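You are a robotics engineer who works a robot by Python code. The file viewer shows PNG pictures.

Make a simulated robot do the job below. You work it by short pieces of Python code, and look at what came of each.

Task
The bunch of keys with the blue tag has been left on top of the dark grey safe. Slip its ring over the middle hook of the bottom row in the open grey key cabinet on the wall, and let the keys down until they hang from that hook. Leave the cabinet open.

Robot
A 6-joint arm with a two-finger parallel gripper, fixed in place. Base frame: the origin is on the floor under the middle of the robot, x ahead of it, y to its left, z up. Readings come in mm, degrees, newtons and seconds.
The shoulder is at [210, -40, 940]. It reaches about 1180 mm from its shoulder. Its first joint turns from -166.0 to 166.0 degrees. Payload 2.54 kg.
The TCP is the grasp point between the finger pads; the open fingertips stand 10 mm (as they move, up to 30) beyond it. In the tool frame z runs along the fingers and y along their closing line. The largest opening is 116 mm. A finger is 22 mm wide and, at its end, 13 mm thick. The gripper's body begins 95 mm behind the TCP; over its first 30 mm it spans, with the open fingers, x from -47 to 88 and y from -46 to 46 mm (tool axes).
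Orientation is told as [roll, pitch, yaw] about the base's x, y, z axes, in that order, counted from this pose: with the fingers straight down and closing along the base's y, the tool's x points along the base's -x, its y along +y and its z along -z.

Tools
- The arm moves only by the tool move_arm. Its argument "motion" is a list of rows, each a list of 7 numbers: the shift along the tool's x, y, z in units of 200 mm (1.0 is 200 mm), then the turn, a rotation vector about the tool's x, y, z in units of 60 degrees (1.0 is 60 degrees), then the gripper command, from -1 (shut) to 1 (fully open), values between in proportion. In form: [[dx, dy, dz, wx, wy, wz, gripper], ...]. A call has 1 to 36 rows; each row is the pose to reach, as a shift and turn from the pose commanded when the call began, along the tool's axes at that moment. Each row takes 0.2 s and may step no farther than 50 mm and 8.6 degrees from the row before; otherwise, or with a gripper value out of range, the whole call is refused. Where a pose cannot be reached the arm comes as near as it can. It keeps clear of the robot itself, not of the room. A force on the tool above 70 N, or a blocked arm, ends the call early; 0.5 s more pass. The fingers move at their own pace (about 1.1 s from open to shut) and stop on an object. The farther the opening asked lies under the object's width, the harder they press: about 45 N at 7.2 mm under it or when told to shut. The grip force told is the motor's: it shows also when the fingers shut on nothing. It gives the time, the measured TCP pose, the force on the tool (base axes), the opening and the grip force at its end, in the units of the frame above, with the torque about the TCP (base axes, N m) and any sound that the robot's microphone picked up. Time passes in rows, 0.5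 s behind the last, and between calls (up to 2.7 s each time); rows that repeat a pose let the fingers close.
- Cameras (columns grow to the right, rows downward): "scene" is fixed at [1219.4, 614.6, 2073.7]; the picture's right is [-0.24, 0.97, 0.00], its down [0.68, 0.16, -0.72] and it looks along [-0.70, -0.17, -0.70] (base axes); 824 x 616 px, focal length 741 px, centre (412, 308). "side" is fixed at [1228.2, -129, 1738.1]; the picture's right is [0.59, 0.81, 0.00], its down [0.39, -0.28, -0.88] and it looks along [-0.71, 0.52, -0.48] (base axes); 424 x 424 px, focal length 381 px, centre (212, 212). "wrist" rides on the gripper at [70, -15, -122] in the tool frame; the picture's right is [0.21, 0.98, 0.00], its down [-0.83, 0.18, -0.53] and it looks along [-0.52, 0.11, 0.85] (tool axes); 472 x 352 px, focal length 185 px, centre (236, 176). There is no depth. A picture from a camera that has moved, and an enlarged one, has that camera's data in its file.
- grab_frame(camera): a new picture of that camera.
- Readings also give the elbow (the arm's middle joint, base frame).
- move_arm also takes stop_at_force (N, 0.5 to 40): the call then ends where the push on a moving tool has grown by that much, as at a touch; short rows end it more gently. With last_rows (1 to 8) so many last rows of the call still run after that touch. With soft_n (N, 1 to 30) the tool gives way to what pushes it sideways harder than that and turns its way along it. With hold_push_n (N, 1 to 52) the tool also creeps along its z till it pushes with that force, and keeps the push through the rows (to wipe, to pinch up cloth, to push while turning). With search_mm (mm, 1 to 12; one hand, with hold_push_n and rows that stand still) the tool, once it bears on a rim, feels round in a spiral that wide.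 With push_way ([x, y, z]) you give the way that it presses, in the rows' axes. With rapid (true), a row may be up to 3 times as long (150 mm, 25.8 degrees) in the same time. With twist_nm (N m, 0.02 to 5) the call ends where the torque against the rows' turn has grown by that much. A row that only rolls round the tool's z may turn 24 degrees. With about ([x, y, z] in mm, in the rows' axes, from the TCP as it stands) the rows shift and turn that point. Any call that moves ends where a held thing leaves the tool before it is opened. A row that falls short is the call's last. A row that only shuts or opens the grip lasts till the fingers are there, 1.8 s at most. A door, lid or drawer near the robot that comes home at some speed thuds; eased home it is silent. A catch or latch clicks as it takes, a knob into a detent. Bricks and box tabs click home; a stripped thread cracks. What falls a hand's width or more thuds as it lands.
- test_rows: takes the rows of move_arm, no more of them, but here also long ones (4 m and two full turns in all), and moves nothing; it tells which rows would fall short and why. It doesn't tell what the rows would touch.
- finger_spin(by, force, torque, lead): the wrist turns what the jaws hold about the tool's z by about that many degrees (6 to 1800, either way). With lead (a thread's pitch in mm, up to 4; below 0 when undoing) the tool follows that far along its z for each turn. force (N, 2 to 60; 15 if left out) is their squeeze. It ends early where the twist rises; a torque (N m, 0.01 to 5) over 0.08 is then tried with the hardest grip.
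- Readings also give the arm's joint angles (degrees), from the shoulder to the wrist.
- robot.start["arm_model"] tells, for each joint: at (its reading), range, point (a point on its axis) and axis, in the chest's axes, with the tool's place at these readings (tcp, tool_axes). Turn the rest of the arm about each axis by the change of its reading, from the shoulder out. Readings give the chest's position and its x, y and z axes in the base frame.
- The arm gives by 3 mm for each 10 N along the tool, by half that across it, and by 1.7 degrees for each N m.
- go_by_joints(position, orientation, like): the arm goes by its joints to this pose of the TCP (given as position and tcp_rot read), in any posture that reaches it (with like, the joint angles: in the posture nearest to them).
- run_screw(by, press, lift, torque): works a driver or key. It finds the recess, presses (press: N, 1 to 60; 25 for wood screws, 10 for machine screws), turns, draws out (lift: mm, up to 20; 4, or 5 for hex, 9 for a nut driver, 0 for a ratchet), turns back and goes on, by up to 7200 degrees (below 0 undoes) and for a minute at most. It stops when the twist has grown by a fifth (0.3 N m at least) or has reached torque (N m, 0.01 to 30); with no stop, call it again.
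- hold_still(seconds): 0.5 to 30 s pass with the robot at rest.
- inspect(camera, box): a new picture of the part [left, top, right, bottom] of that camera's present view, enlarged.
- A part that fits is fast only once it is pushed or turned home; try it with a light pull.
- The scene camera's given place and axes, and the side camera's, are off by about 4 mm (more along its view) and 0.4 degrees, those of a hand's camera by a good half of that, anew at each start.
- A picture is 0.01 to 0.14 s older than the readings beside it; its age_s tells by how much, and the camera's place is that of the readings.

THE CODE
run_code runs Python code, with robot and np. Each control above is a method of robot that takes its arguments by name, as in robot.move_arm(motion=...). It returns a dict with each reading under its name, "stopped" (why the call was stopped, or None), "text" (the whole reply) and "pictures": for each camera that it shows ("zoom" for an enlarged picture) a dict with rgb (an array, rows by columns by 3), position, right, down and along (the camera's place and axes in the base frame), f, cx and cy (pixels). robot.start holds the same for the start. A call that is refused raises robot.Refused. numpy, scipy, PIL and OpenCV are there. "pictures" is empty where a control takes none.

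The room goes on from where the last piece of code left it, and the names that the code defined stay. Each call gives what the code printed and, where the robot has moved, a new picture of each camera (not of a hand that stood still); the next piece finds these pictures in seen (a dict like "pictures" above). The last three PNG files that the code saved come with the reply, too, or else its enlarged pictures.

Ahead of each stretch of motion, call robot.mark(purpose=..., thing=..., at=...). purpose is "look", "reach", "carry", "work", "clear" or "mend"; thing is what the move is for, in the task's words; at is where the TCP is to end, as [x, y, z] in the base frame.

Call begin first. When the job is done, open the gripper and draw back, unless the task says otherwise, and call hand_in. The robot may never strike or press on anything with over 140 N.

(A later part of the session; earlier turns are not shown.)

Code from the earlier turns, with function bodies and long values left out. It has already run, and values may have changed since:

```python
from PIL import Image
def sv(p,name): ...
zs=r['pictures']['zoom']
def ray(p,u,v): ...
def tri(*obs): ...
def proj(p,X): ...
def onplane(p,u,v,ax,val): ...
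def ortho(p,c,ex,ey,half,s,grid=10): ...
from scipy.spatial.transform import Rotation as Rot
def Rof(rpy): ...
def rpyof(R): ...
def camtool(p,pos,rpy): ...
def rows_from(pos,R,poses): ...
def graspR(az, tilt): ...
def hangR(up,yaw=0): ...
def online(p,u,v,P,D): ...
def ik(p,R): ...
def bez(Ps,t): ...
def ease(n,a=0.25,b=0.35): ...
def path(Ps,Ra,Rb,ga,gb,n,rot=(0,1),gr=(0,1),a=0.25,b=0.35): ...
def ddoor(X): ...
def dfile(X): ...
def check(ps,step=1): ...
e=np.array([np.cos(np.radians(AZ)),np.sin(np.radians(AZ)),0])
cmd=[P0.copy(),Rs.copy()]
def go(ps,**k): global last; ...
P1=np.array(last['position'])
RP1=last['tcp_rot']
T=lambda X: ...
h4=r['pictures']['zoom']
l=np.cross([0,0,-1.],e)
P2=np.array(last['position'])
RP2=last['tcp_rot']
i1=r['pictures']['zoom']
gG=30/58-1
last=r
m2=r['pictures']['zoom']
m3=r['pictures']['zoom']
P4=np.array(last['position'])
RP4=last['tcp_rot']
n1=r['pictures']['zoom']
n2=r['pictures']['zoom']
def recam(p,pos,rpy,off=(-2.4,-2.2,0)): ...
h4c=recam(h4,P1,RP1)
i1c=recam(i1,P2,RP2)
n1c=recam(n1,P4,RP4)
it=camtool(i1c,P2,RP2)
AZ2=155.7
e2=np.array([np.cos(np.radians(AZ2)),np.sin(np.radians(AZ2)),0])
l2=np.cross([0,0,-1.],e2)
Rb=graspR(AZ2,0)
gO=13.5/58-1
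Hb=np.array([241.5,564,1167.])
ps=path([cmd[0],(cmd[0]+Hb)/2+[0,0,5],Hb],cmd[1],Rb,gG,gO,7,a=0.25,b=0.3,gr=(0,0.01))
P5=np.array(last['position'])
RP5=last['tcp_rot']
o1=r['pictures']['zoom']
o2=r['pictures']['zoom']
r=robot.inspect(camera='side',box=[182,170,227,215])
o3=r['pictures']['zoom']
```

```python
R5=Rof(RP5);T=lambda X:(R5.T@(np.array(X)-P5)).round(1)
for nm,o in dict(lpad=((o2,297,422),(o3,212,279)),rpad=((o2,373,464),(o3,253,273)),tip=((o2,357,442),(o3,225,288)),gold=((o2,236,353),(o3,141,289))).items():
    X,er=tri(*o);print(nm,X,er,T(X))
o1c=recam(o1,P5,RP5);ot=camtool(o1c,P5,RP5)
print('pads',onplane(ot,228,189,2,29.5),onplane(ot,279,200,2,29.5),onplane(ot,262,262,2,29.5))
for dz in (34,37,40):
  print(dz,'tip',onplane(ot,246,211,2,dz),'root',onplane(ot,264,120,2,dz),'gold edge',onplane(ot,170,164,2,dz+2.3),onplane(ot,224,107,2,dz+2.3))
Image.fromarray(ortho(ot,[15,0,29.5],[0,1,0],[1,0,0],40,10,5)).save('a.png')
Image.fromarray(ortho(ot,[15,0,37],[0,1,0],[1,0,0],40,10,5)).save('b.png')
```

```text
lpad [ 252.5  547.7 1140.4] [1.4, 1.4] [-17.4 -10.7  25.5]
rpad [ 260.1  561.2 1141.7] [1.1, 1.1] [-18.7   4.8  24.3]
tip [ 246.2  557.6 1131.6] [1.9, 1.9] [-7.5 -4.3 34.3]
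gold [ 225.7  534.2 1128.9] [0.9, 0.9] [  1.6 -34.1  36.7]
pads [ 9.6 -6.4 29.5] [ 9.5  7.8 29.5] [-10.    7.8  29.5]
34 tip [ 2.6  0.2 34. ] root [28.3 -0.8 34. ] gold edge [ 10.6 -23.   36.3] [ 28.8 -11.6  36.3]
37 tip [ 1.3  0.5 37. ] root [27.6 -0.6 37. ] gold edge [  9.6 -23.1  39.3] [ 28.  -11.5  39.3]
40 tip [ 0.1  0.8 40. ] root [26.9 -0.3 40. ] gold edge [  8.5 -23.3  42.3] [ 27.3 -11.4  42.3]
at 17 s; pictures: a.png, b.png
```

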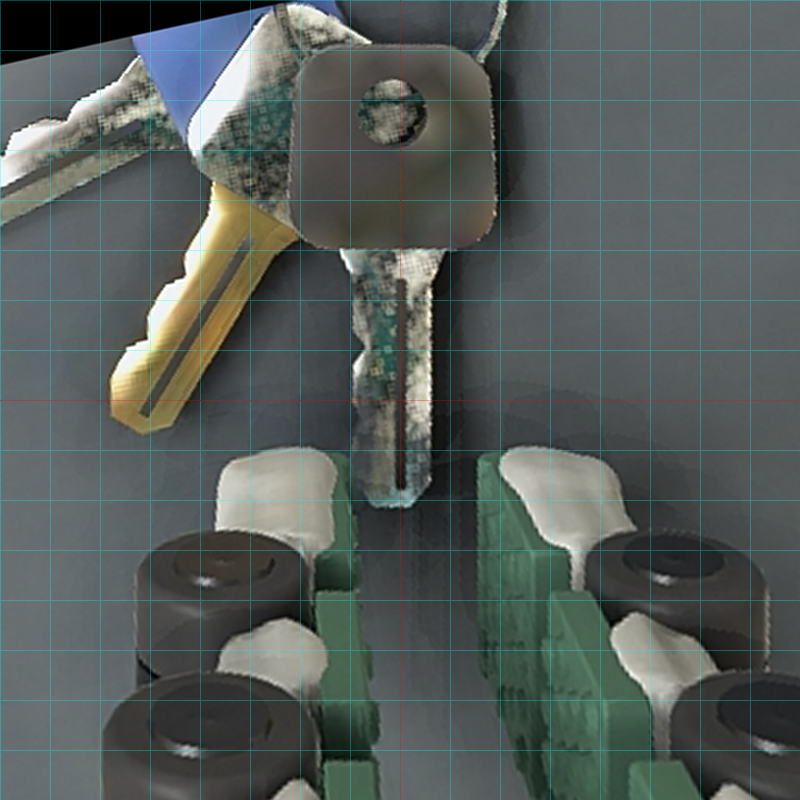

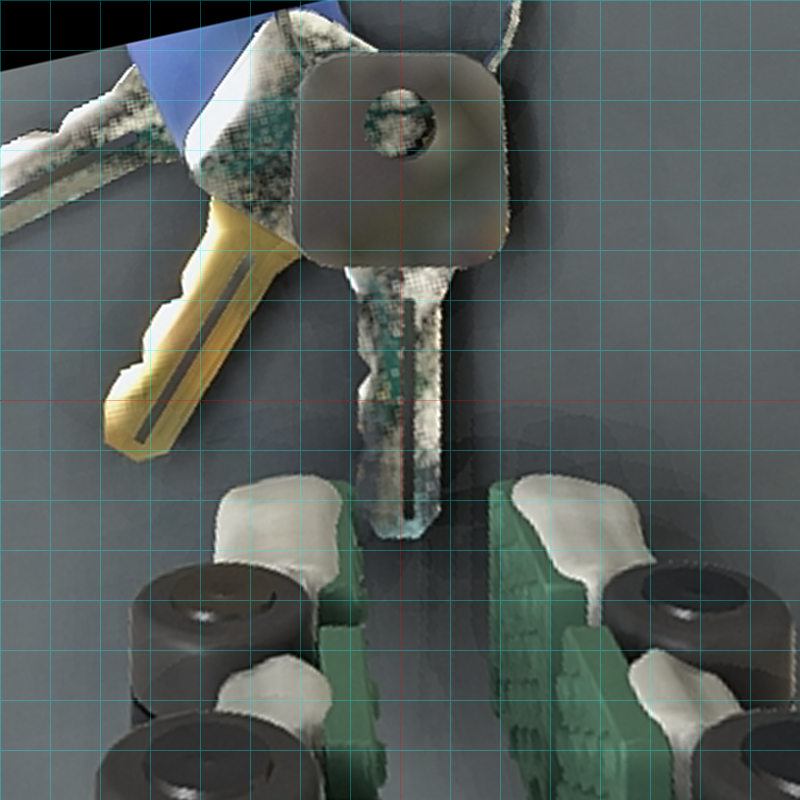

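```python
c0=cmd[0].copy()
ps=[]
for f,dz in [(0.4,2),(0.85,5),(1,8),(1,10.3),(1,11.6),(1,12.5),(1,13.4),(1,14.3),(1,15.2),(1,16.1),(1,17)]:
    ps.append((c0+f*(4.5*e2-1.1*l2)-[0,0,dz],Rb,gO))
r=go(ps,stop_at_force=2.5)
P6=np.array(last['position']);RP6=last['tcp_rot']
r=robot.inspect(camera='wrist',box=[195,95,285,175]); q1=r['pictures']['zoom']; sv(q1,'a.png')
r=robot.inspect(camera='scene',box=[480,285,540,330]); q2=r['pictures']['zoom']; sv(q2,'b.png')
r=robot.inspect(camera='side',box=[186,180,216,210]); q3=r['pictures']['zoom']; sv(q3,'c.png')
```

```text
t: 19.9
position: [237.0, 565.0, 1149.1]
tcp_rot: [0.5, -0.2, -24.6]
force: [0.4, -0.8, 1.3]
wrist_torque: [0.01, 0.01, 0.0]
gripper_width: 12.5
grip_force: 0.1
joint angles: [-87.7, 14.0, 0.0, 86.6, -0.4, 89.6, 112.1]
elbow: [216.4, 67.7, 1372.7]
joints allow a turn about the tool's z of: [60.0, -280.0]
chest position: [211.0, 2.3, 939.3]
chest axes: [[1.0, 0.0, -0.0005], [0.0, 1.0, -0.0012], [0.0005, 0.0012, 1.0]]
stopped in row 11: the force on the tool changed by as much as was asked; the commanded pose now lies on the row's line, as far along as the tool got
at 20 s; pictures: scene, wrist, side, a.png, b.png, c.png
```

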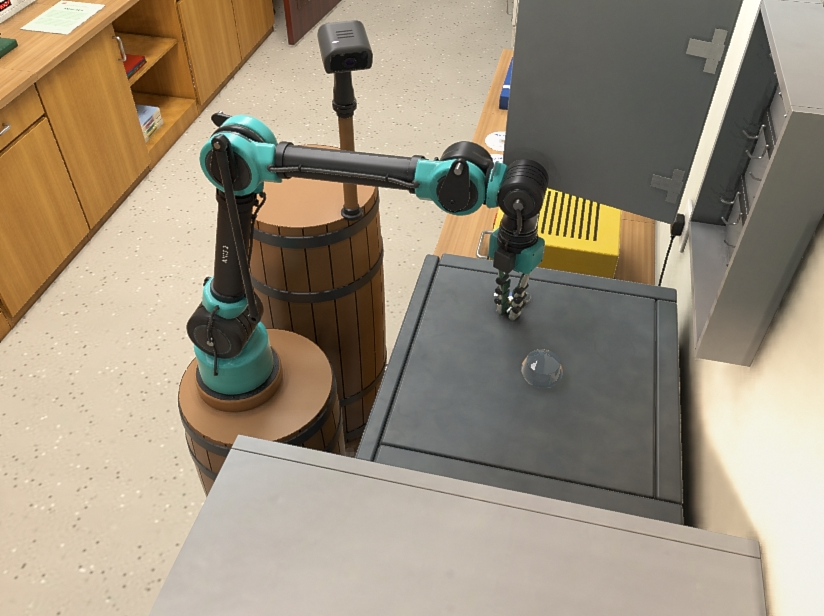

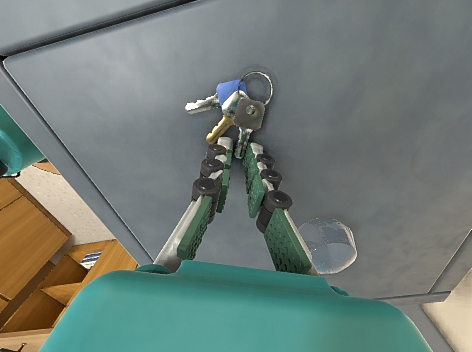

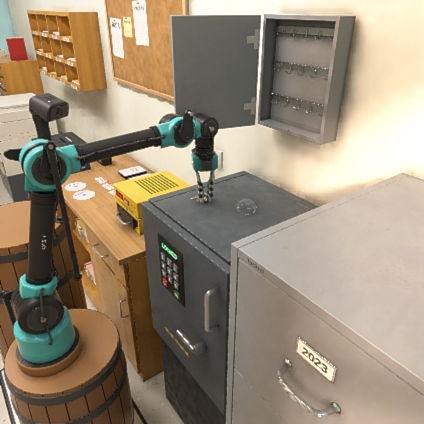

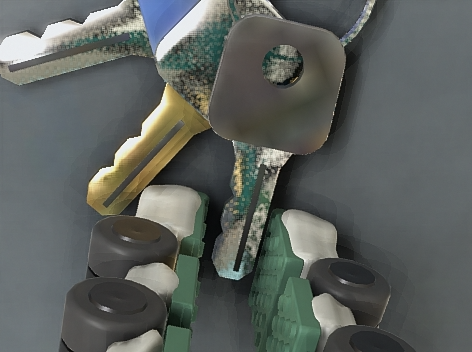

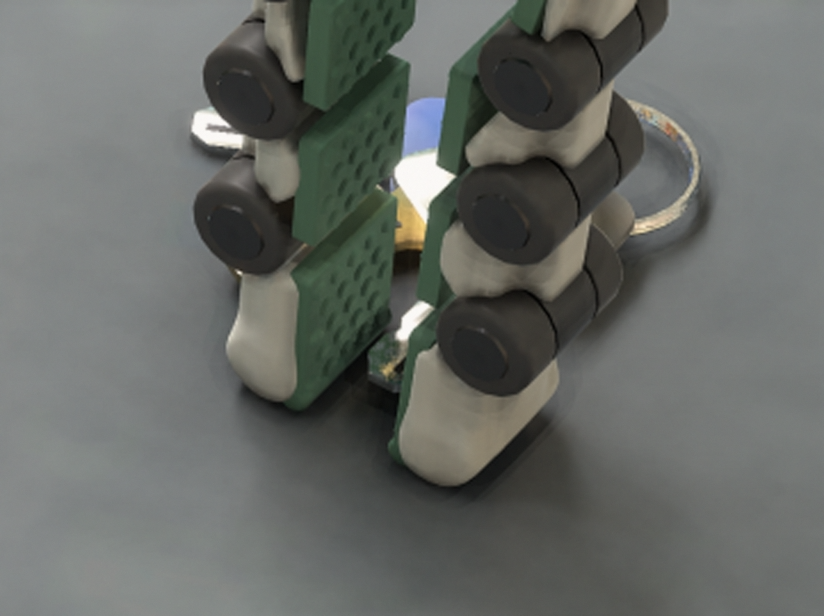

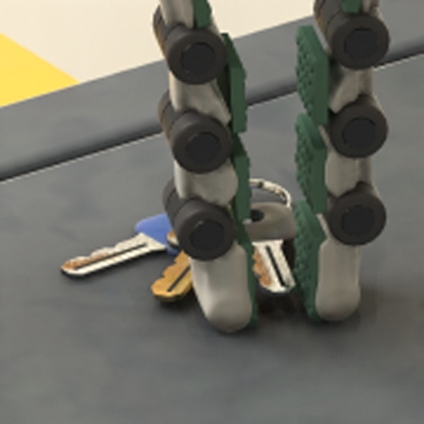

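```python
q1c=recam(q1,P6,RP6);qt=camtool(q1c,P6,RP6)
Image.fromarray(ortho(qt,[15,0,22.5],[0,1,0],[1,0,0],30,13,5)).save('a.png')
R6=Rof(RP6);T=lambda X:(R6.T@(np.array(X)-P6)).round(1)
for nm,o in dict(lpad=((q2,299,409),(q3,251,327)),rpad=((q2,391,460),(q3,306,321)),tip=((q2,378,375),(q3,281,291))).items():
    X,er=tri(*o);print(nm,X,er,T(X))
print(cmd[0],rpyof(cmd[1]))
```

```text
lpad [ 247.6  547.8 1124.5] [1.4, 1.4] [-16.7 -11.4  24.6]
rpad [ 253.3  560.9 1124.2] [0.9, 0.9] [-16.4   2.8  25. ]
tip [ 246.4  557.6 1131.4] [1.7, 1.7] [-11.6  -3.   17.7]
[ 237.   565.  1149.1] [  0.5  -0.2 -24.6]
at 20 s; pictures: a.png
```

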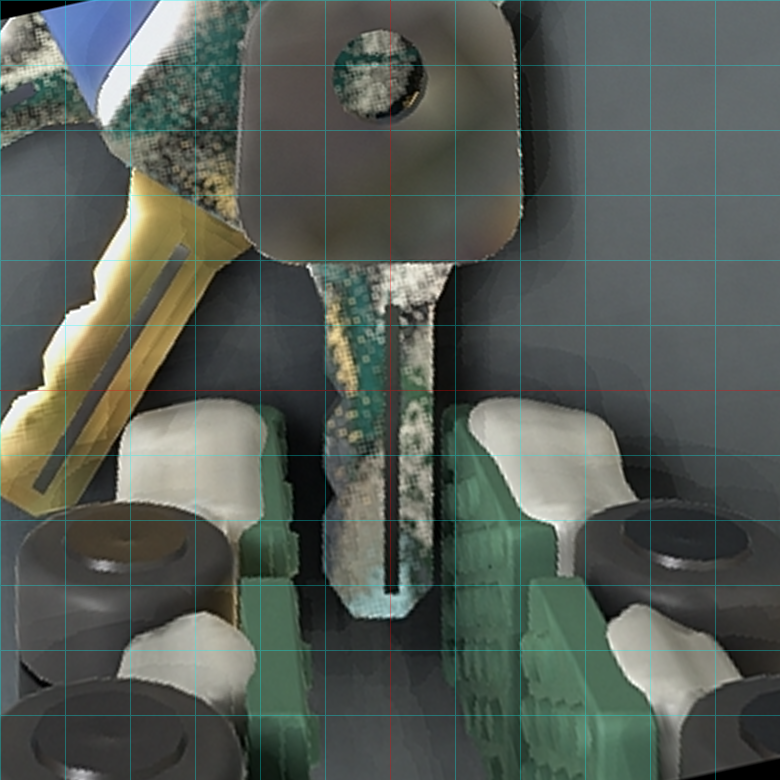

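```python
gG=4.5/58-1
r=robot.move_arm(motion=[[0,0,0,0,0,0,gG]]*3);print(r['text']);last=r
P7=np.array(last['position']);RP7=last['tcp_rot']
r=robot.inspect(camera='wrist',box=[185,60,300,175]); s1=r['pictures']['zoom']; sv(s1,'a.png')
r=robot.inspect(camera='scene',box=[480,285,540,330]); s2=r['pictures']['zoom']; sv(s2,'b.png')
r=robot.inspect(camera='side',box=[186,180,216,210]); s3=r['pictures']['zoom']; sv(s3,'c.png')
```

```text
t: 21.1
position: [236.8, 565.0, 1148.8]
tcp_rot: [0.4, -0.2, -24.6]
force: [1.0, -0.5, 0.6]
mean force: [0.29, 0.45, 0.75]
wrist_torque: [0.0, -0.02, -0.02]
gripper_width: 8.4
grip_force: 16.0
joint angles: [-87.7, 14.1, 0.0, 86.6, -0.3, 89.6, 112.1]
elbow: [216.4, 67.7, 1372.7]
joints allow a turn about the tool's z of: [60.0, -280.0]
chest position: [211.0, 2.4, 939.3]
chest axes: [[1.0, 0.0, -0.0005], [0.0, 1.0, -0.0013], [0.0005, 0.0013, 1.0]]
at 21 s; pictures: scene, wrist, side, a.png, b.png, c.png
```

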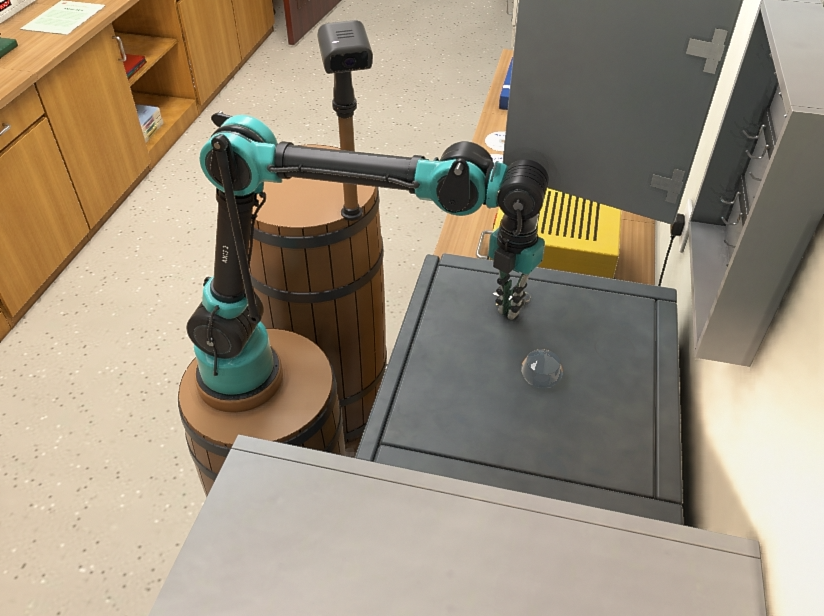

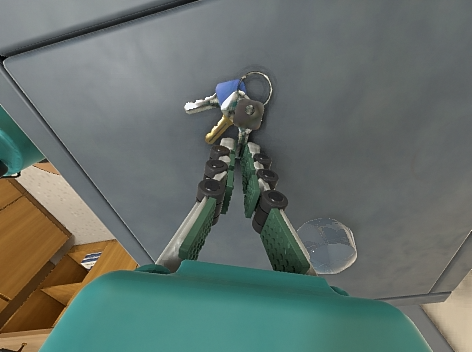

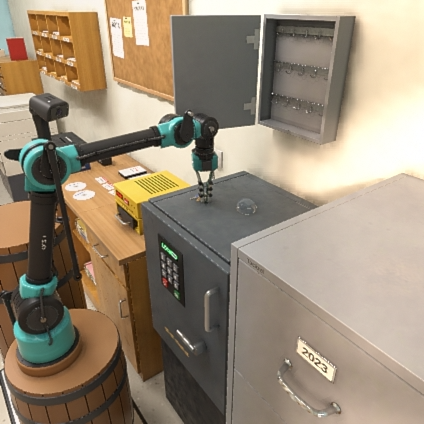

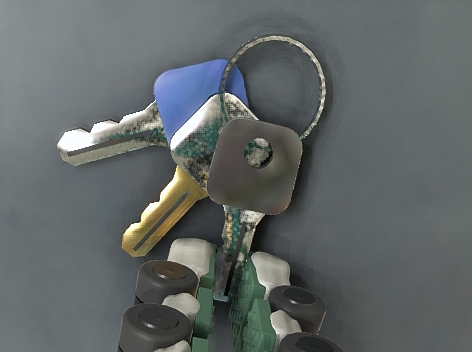

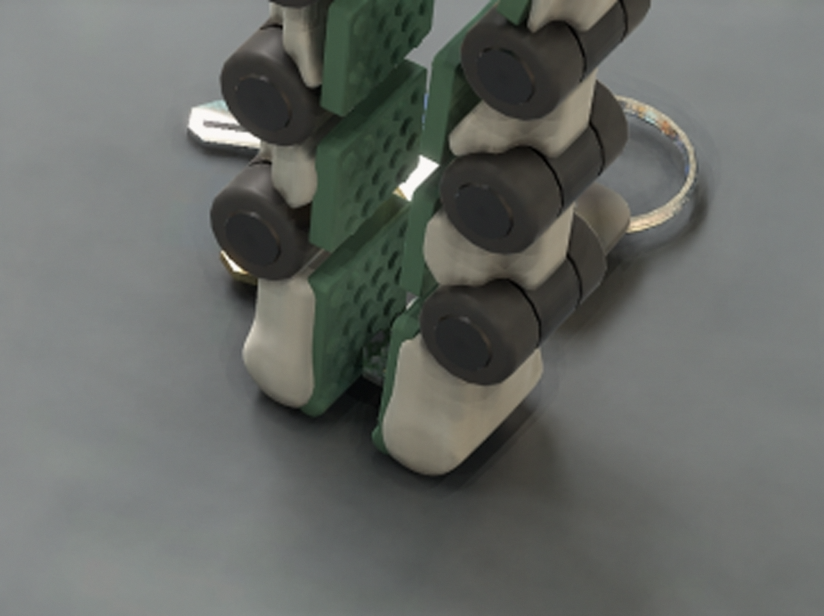

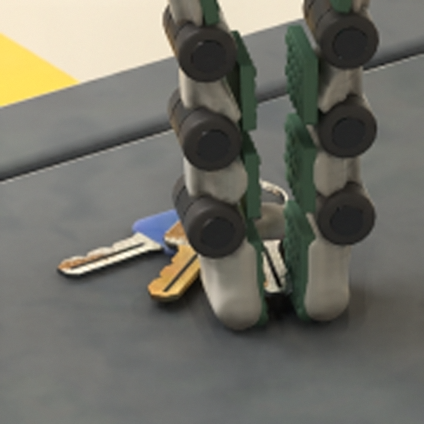

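```python
robot.mark(purpose='carry',thing='bunch of keys with the blue tag',at=[355,810,1400])
p0=cmd[0].copy()
ps=path([p0,p0+[0,0,14],p0+[10,3,26]],cmd[1],cmd[1],gG,gG,5,a=0.5,b=0.3)
r=go(ps)
P8=np.array(last['position']);RP8=last['tcp_rot']
r=robot.inspect(camera='wrist',box=[185,60,300,175]); t1=r['pictures']['zoom']; sv(t1,'a.png')
r=robot.inspect(camera='scene',box=[480,278,540,323]); t2=r['pictures']['zoom']; sv(t2,'b.png')
r=robot.inspect(camera='side',box=[186,174,222,210]); t3=r['pictures']['zoom']; sv(t3,'c.png')
```

```text
t: 22.4
position: [249.5, 567.9, 1175.1]
tcp_rot: [0.5, -0.2, -24.4]
force: [-0.2, 0.4, -0.8]
wrist_torque: [-0.03, 0.0, 0.0]
gripper_width: 8.4
grip_force: 17.0
joint angles: [-86.6, 15.0, 0.0, 82.5, -0.3, 89.6, 111.1]
elbow: [215.7, 75.4, 1370.7]
joints allow a turn about the tool's z of: [60.0, -280.0]
chest position: [211.1, 2.4, 939.3]
chest axes: [[1.0, 0.0, -0.0005], [0.0, 1.0, -0.0013], [0.0005, 0.0013, 1.0]]
at 22 s; pictures: scene, wrist, side, a.png, b.png, c.png
```

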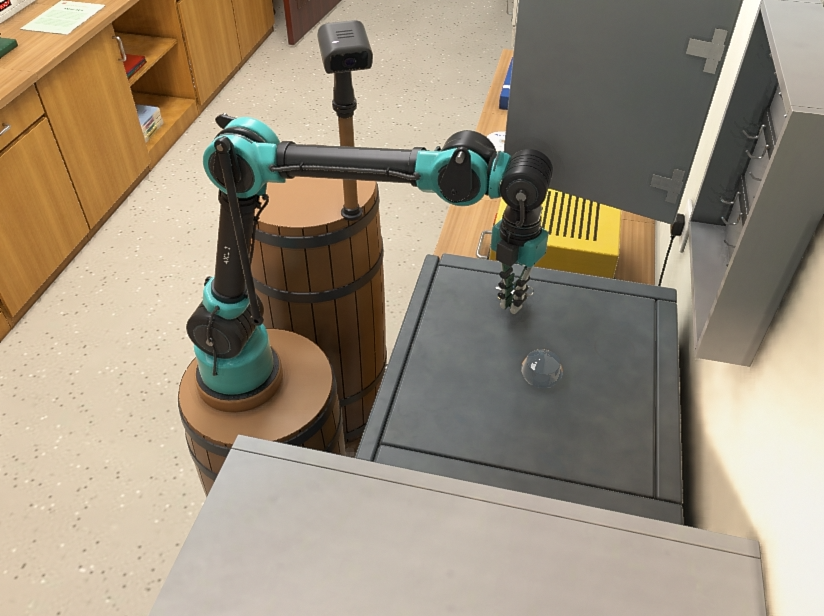

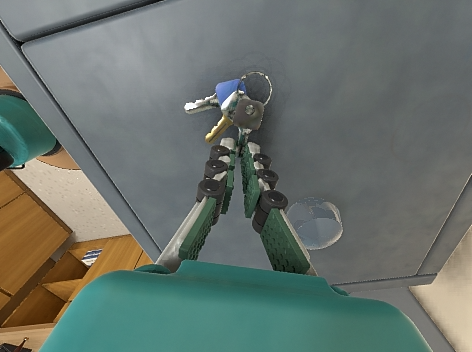

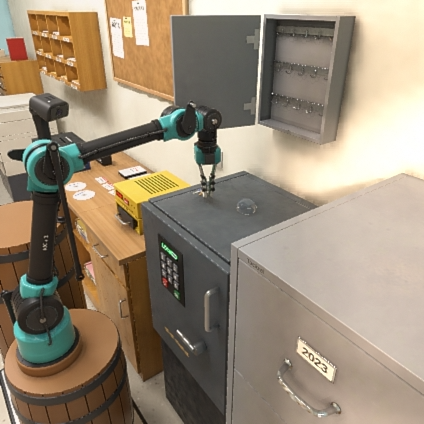

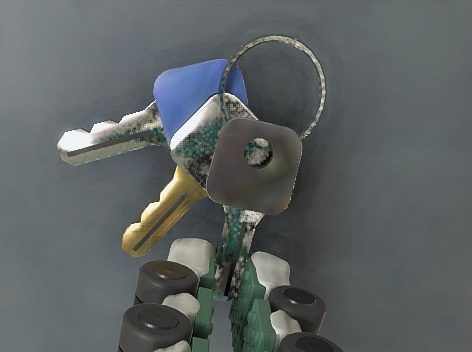

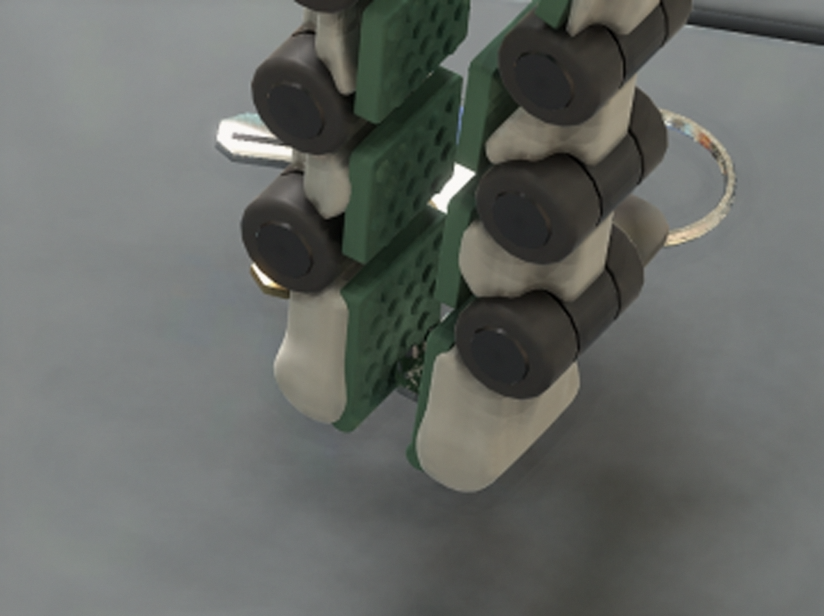

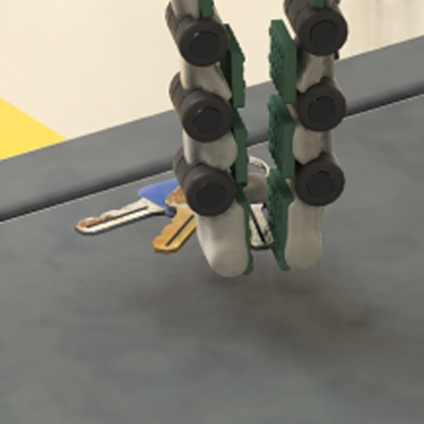

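```python
def wtool(p,off=(-2.0,-1.6,0)):
    q=dict(p);q['position']=np.array([70,-15,-121.5])+np.array(off)
    a=np.array([-0.5209,0.1155,0.8457]);rt=np.array([0.2142,0.9768,-0.0015]);a/=np.linalg.norm(a);rt-=a*(a@rt);rt/=np.linalg.norm(rt)
    q['along']=a;q['right']=rt;q['down']=np.cross(a,rt);return q
tt=wtool(t1);print(tt['down'])
Image.fromarray(ortho(tt,[30,0,24],[0,1,0],[1,0,0],50,8,10)).save('a.png')
print('ring centre',onplane(tt,274,88,2,24))
def hangR2(phi,roll):
    R=hangR(-phi);return R@Rot.from_euler('z',-roll,degrees=True).as_matrix()
Rh=hangR2(35,31);print(Rh.round(3),rpyof(Rh))
Ht=np.array([55.2,1.5,24.])
Hpre=np.array([353,812,1455.])
Tpre=Hpre-Rh@Ht;print(Tpre)
ps=path([cmd[0],[300,570,1262],[Tpre[0],675,1440],Tpre],cmd[1],Rh,gG,gG,20,rot=(0.03,0.95),a=0.3,b=0.4)
check(ps)
for p,R,g in ps[::2]: print((p+R@[64,0,24]).round(0),(p+R@[27,-50,27]).round(0),(p+R@[-11,-17,28]).round(0),'cam door',round(ddoor(p+R@[85,-15,-125])))
print(robot.test_rows(motion=rows_from(cmd[0],cmd[1],ps))['text'])
```

```text
[-0.82629115  0.18037592 -0.53357985]
ring centre [53.6  0.7 24. ]
[[-0.515  0.857  0.   ]
 [ 0.492  0.295  0.819]
 [ 0.702  0.422 -0.574]] [ 36.33636315  44.59978223 -43.66916038]
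[ 380.14435078  764.75809708 1429.3742936 ]
0 [ 249.  568. 1178.] [-87.  15.  -0.  96. 111.] door 31 file 424
1 [ 254.  569. 1186.] [-86.  15.  -0.  97. 111.] door 24 file 421
2 [ 261.  571. 1199.] [-85.  15.   1.  96. 111.] door 16 file 413
3 [ 270.  575. 1216.] [-84.  14.   2.  94. 112.] door 16 file 402
4 [ 281.  580. 1236.] [-82.  13.   3.  93. 113.] door 27 file 391
5 [ 292.  588. 1256.] [-81.  13.   5.  91. 114.] door 40 file 380
6 [ 302.  597. 1277.] [-79.  13.   7.  89. 115.] door 52 file 370
7 [ 313.  608. 1297.] [-78.  13.   8.  87. 116.] door 63 file 362
8 [ 323.  619. 1317.] [-77.  13.  10.  85. 118.] door 73 file 355
9 [ 332.  632. 1336.] [-76.  14.  11.  83. 119.] door 83 file 350
10 [ 341.  645. 1355.] [-75.  15.  12.  81. 121.] door 91 file 346
11 [ 350.  660. 1373.] [-74.  16.  13.  78. 123.] door 99 file 342
12 [ 359.  677. 1390.] [-74.  17.  14.  75. 125.] door 105 file 340
13 [ 366.  694. 1405.] [-74.  18.  15.  72. 127.] door 109 file 338
14 [ 372.  712. 1416.] [-73.  19.  15.  69. 129.] door 112 file 337
15 [ 376.  729. 1424.] [-74.  21.  15.  66. 131.] door 113 file 336
16 [ 379.  743. 1429.] [-74.  22.  15.  63. 132.] door 113 file 335
17 [ 380.  755. 1430.] [-74.  24.  15.  64. 133.] door 111 file 334
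18 [ 380.  762. 1430.] [-74.  25.  14.  64. 133.] door 109 file 334
19 [ 380.  765. 1429.] [-74.  25.  14.  64. 134.] door 109 file 334
[ 191.  595. 1154.] [ 204.  534. 1150.] [ 252.  548. 1150.] cam door 52
[ 203.  600. 1177.] [ 215.  539. 1171.] [ 263.  552. 1170.] cam door 32
[ 225.  616. 1219.] [ 232.  556. 1206.] [ 281.  565. 1205.] cam door 39
[ 249.  639. 1268.] [ 250.  581. 1246.] [ 300.  587. 1244.] cam door 64
[ 272.  666. 1317.] [ 268.  611. 1287.] [ 318.  613. 1283.] cam door 86
[ 295.  695. 1363.] [ 285.  645. 1327.] [ 335.  644. 1321.] cam door 105
[ 317.  728. 1407.] [ 301.  685. 1365.] [ 351.  681. 1356.] cam door 119
[ 335.  763. 1441.] [ 315.  727. 1395.] [ 363.  720. 1384.] cam door 127
[ 345.  795. 1459.] [ 322.  764. 1411.] [ 370.  756. 1397.] cam door 128
[ 347.  813. 1461.] [ 323.  783. 1412.] [ 371.  775. 1399.] cam door 125
every row is in reach
at 22 s; pictures: scene, wrist, side, a.png
```

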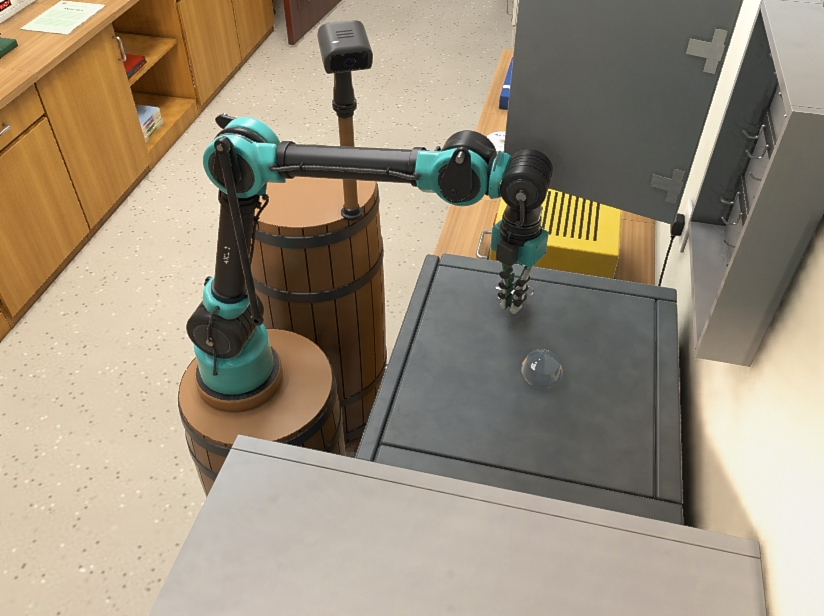

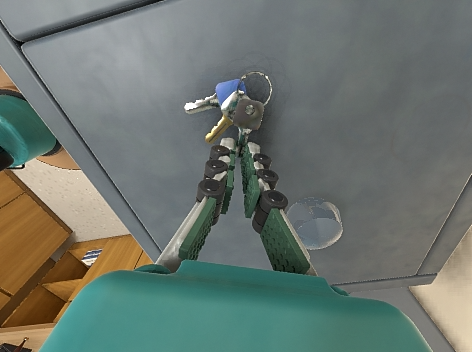

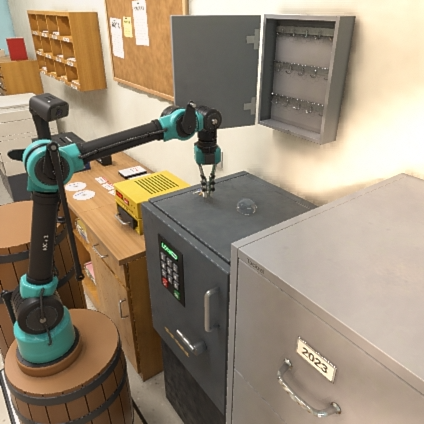

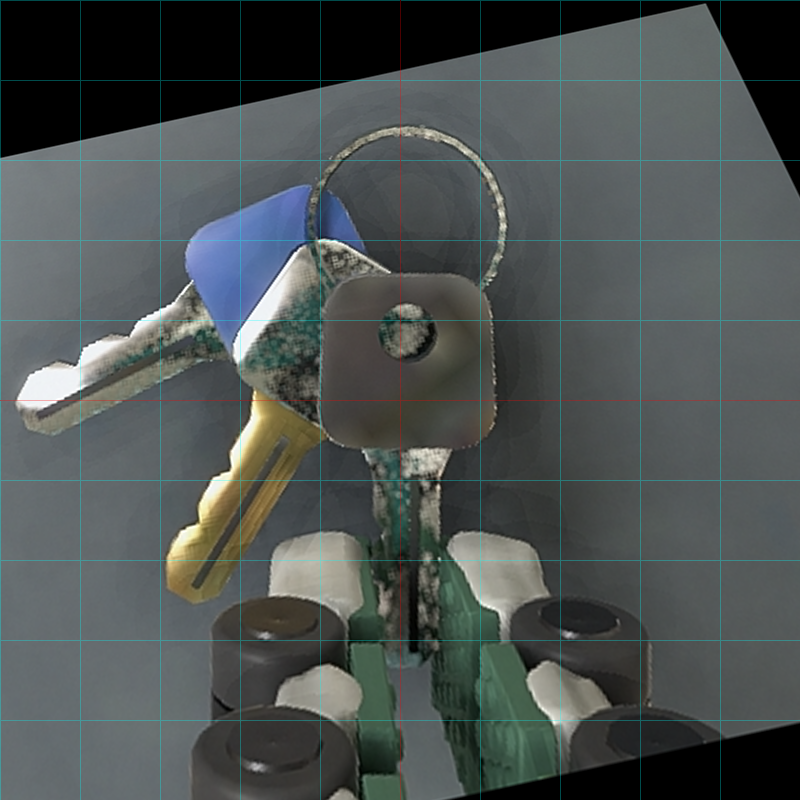

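```python
Ht=np.array([54.5,2.6,24.])
Hpre=np.array([352,816,1452.])
Tpre=Hpre-Rh@Ht
ps=path([cmd[0],[335,565,1238],[Tpre[0],670,1440],Tpre],cmd[1],Rh,gG,gG,20,rot=(0.03,0.95),a=0.3,b=0.4)
print([round(ddoor(p+R@[85,-15,-125])) for p,R,g in ps])
robot.mark(purpose='carry',thing='bunch of keys with the blue tag, to the middle hook of the bottom row',at=[379,803,1400])
r=go(ps);print(Tpre,rpyof(Rh))
P9=np.array(last['position']);RP9=last['tcp_rot']
r=robot.inspect(camera='wrist',box=[180,30,330,170]); u1=r['pictures']['zoom']; sv(u1,'a.png')
r=robot.inspect(camera='scene',box=[670,195,760,275]); u2=r['pictures']['zoom']; sv(u2,'b.png')
r=robot.inspect(camera='side',box=[262,80,327,145]); u3=r['pictures']['zoom']; sv(u3,'c.png')
```

```text
[52, 47, 40, 41, 53, 68, 80, 92, 101, 109, 116, 121, 125, 128, 128, 128, 126, 123, 122, 121]
t: 26.7
position: [377.1, 770.8, 1426.1]
tcp_rot: [36.4, 44.6, -42.9]
force: [-0.6, 0.5, -0.6]
wrist_torque: [0.02, 0.0, -0.02]
gripper_width: 8.4
grip_force: 16.7
joint angles: [-74.5, 28.8, 0.0, 52.8, 21.5, 37.9, 122.3]
elbow: [267.9, 170.2, 1329.3]
joints allow a turn about the tool's z of: [50.0, -290.0]
chest position: [211.1, 2.7, 939.3]
chest axes: [[1.0, -0.0001, -0.0006], [0.0001, 1.0, -0.0017], [0.0006, 0.0017, 1.0]]
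[ 377.8409401   768.77729768 1426.4017149 ] [ 36.33636315  44.59978223 -43.66916038]
at 27 s; pictures: scene, wrist, side, a.png, b.png, c.png
```

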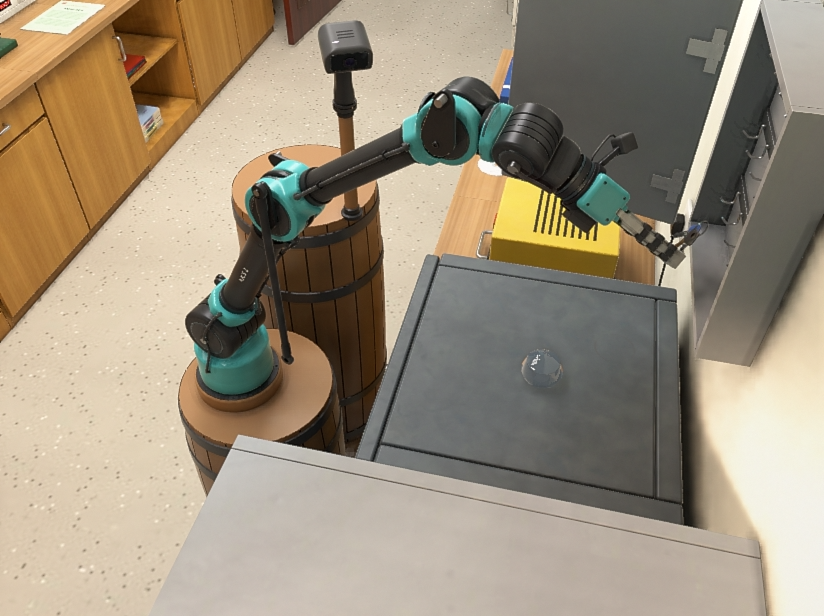

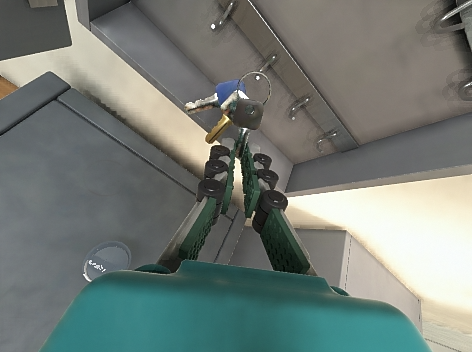

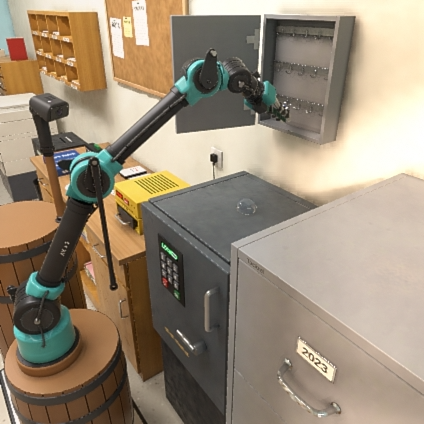

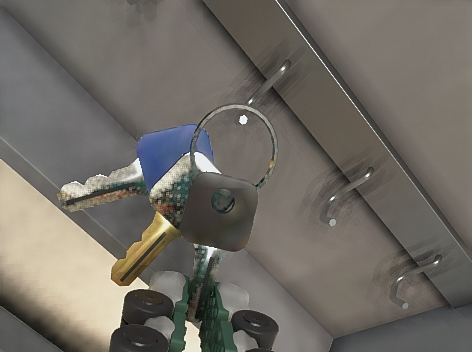

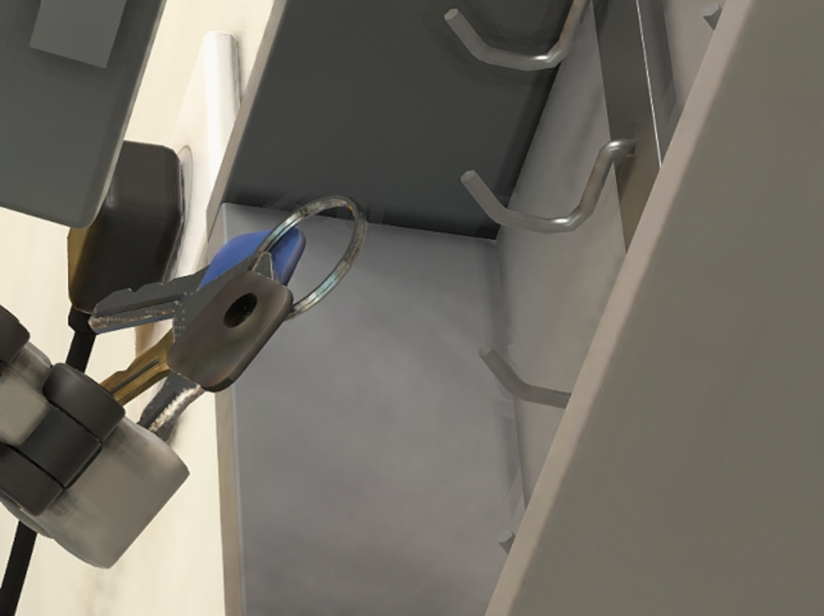

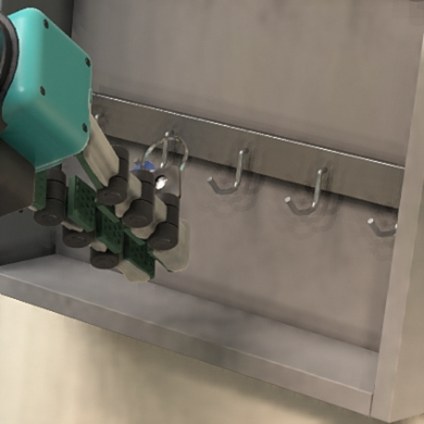

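```python
R9=Rof(RP9)
rc,er=tri((u2,311,258),(u3,166,159));print('ring',rc,er)
hk,er=tri((u2,486,351),(u3,211,180));print('hook tip',hk,er)
kh,er=tri((u2,240,310),(u3,161,183));print('key hole',kh,er)
rtrue=P9+R9@[51.9,1.1,24];print('ring by hand',rtrue.round(1),'offset',(rtrue-rc).round(1))
print('keyhole by hand',(P9+R9@[39.2,1.0,20.6]).round(1),(P9+R9@[39.2,1.0,20.6]-kh).round(1))
def wbase(p,P,R):
    q=wtool(p);q['position']=P+R@q['position']
    for k in('right','down','along'): q[k]=R@q[k]
    return q
ub=wbase(u1,P9,R9)
off=rtrue-rc
def shift(p,o): q=dict(p);q['position']=np.array(p['position'])+o;return q
print('hook3 wrist+scene+side',tri((ub,243,120),(shift(u2,off),486,351),(shift(u3,off),211,180)))
for y in (845,848,851,854): print(y,onplane(ub,243,120,1,y),onplane(ub,332,222,1,y),onplane(ub,406,306,1,y))
print('floor front lip', tri((u2,222,203),(zs,0,303)) )
print('floor back corner',tri((u2,497,239),(u3,55,255)))
print('hook3 bend',tri((u2,520,390),(u3,220,191)),'hook2 valley', onplane(u2,535,223,0,303.5),onplane(u2,468,178,0,303.5))
Image.fromarray(ortho(wtool(u1),[35,0,24],[0,1,0],[1,0,0],40,10,10)).save('a.png')
```

```text
ring [ 355.2  809.4 1452.3] [1.6, 1.6]
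hook tip [ 355.6  843.  1437.6] [2.0, 2.0]
key hole [ 362.1  799.4 1443.6] [2.1, 2.1]
ring by hand [ 350.7  816.  1449.3] offset [-4.5  6.6 -3. ]
keyhole by hand [ 357.3  807.  1442.2] [-4.8  7.6 -1.4]
hook3 wrist+scene+side (array([ 350.4,  850.2, 1434.5]), [0.6, 1.9, 2.2])
845 [ 349.4  845.  1438.6] [ 397.9  845.  1438.8] [ 447.1  845.  1439.2]
848 [ 349.8  848.  1436.6] [ 399.4  848.  1436.8] [ 449.5  848.  1437.2]
851 [ 350.2  851.  1434.6] [ 400.8  851.  1434.8] [ 451.9  851.  1435.2]
854 [ 350.6  854.  1432.6] [ 402.2  854.  1432.8] [ 454.4  854.  1433.2]
floor front lip (array([ 245.2,  816.2, 1379.1]), [5.4, 5.4])
floor back corner (array([ 217.7,  873.5, 1364.5]), [1.8, 1.8])
hook3 bend (array([ 355.8,  850.7, 1430.8]), [1.7, 1.7]) hook2 valley [ 303.5  855.9 1431.8] [ 303.5  842.  1439.5]
at 27 s; pictures: a.png
```

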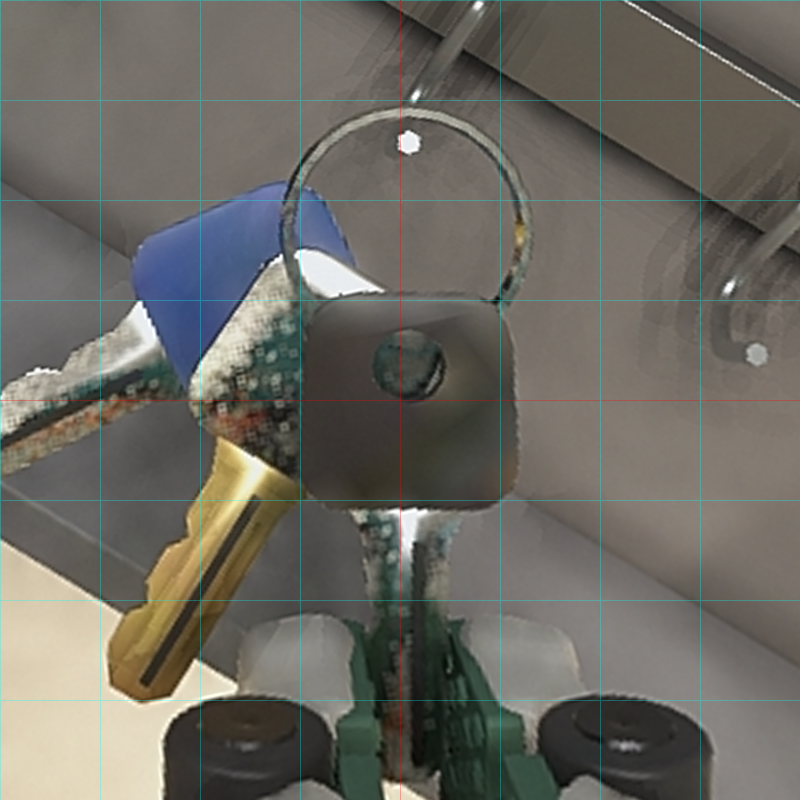

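```python
H0=P9+R9@Ht;print(H0)
way=np.array([H0,[350.6,833,1447],[350.6,845,1440],[350.6,850.5,1435],[350.6,855.5,1430.2],[350.6,857.2,1427],[350.6,856.8,1423.3]])
Ls=np.r_[0,np.cumsum(np.linalg.norm(np.diff(way,axis=0),axis=1))]
ps=[]
for s in ease(16,0.15,0.55)*Ls[-1]:
    Hh=np.array([np.interp(s,Ls,way[:,i]) for i in range(3)])
    ps.append((cmd[0]+Hh-H0,cmd[1],gG))
robot.mark(purpose='carry',thing='key ring over the middle hook of the bottom row',at=[float(x) for x in ps[-1][0].round(0)])
r=go(ps,stop_at_force=2.5)
P10=np.array(last['position']);RP10=last['tcp_rot'];print(P10+Rof(RP10)@Ht)
r=robot.inspect(camera='wrist',box=[200,45,310,150]); v1=r['pictures']['zoom']; sv(v1,'a.png')
r=robot.inspect(camera='scene',box=[675,215,760,295]); v2=r['pictures']['zoom']; sv(v2,'b.png')
r=robot.inspect(camera='side',box=[275,90,320,135]); v3=r['pictures']['zoom']; sv(v3,'c.png')
```

```text
[ 350.65031466  817.67729551 1451.71139027]
t: 30.6
position: [377.6, 808.6, 1399.6]
tcp_rot: [36.7, 44.6, -43.0]
force: [-1.1, 0.5, -0.4]
wrist_torque: [-0.01, -0.02, 0.03]
gripper_width: 8.4
grip_force: 16.4
joint angles: [-75.4, 33.5, 0.0, 54.3, 20.5, 37.5, 123.6]
elbow: [274.0, 197.9, 1311.7]
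joints allow a turn about the tool's z of: [40.0, -290.0]
chest position: [211.1, 2.8, 939.3]
chest axes: [[1.0, 0.0, -0.0006], [0.0, 1.0, -0.0017], [0.0006, 0.0017, 1.0]]
stopped in row 16: the force on the tool changed by as much as was asked; the commanded pose now lies on the row's line, as far along as the tool got
[ 351.33953583  855.55021523 1425.27246213]
at 31 s; pictures: scene, wrist, side, a.png, b.png, c.png
```

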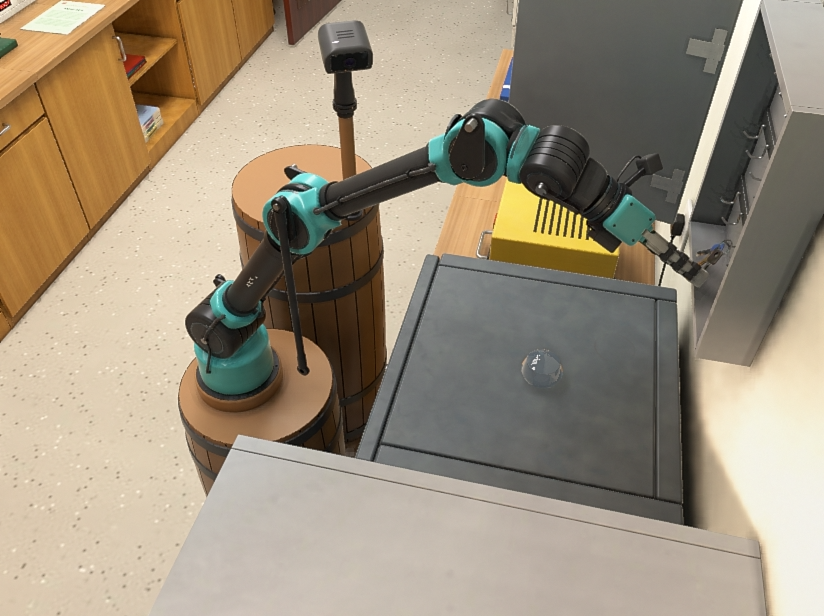

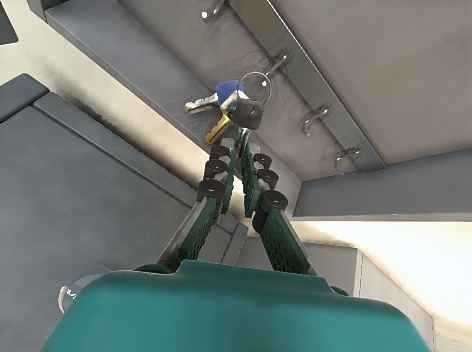

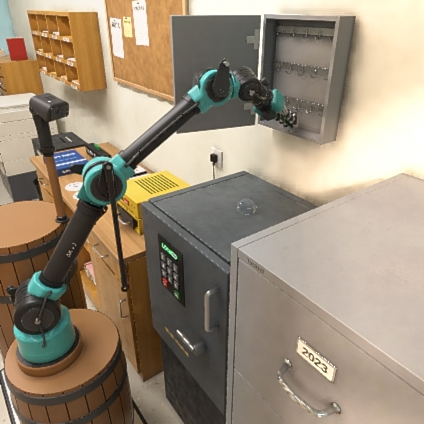

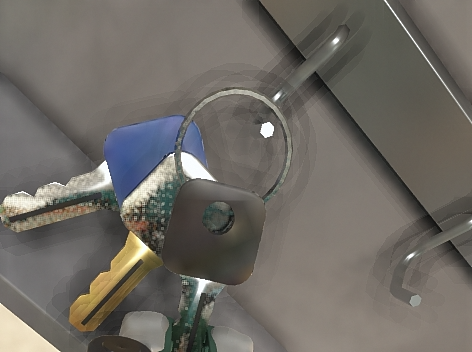

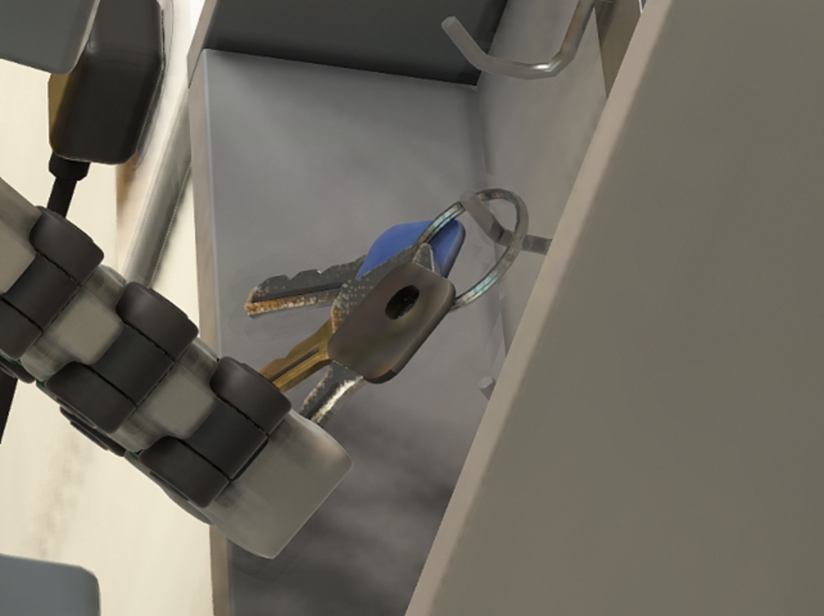

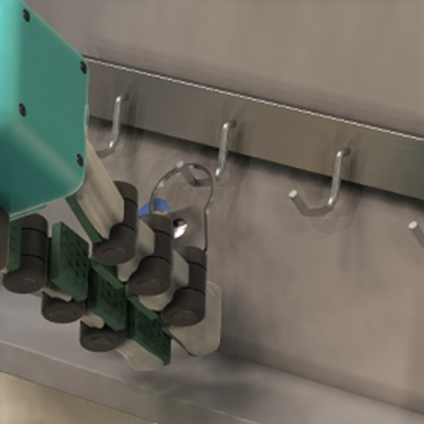

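```python
R10=Rof(RP10)
r=robot.inspect(camera='scene',box=[710,233,738,254]); v4=r['pictures']['zoom']; sv(v4,'a.png')
r=robot.inspect(camera='side',box=[286,100,304,118]); v5=r['pictures']['zoom']; sv(v5,'b.png')
r=robot.inspect(camera='side',box=[280,112,305,137]); v6=r['pictures']['zoom']; sv(v6,'c.png')
print('ring',tri((v2,480,248),(v3,182,194)),'hole',tri((v2,402,302),(v3,179,228)),'tip',tri((v2,469,198),(v3,180,164)))
print('ring by hand, camera coords',(P10+R10@[51.9,1.1,24]-off).round(1))
for c in ([-11,-17.3,27.5],[-11,-4.2,27.5],[-13.5,-24,0]): print('finger',(P10+R10@c-off).round(1))
print('ring top',(P10+R10@(np.array([51.9,1.1,24])+11.4*np.array([.857,.515,0]))-off).round(1))
print('lip',onplane(v2,205,50,0,219),onplane(v2,190,88,0,219),onplane(v2,228,560,2,1365.5),onplane(v3,150,392,2,1365.5))
```

```text
ring (array([ 352.4,  848.7, 1425.6]), [1.2, 1.2]) hole (array([ 362.4,  837.1, 1417.9]), [1.9, 1.9]) tip (array([ 354.7,  843.4, 1437.5]), [1.4, 1.4])
ring by hand, camera coords [ 355.9  847.3 1425.9]
finger [ 372.9  814.1 1371.9]
finger [ 384.1  818.  1377.4]
finger [ 368.6  788.3 1383. ]
ring top [ 355.8  853.8 1435.2]
lip [ 219.   819.6 1366.7] [ 219.   819.1 1357. ] [ 374.8  819.9 1365.5] [ 379.5  813.6 1365.5]
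at 31 s; pictures: a.png, b.png, c.png
```

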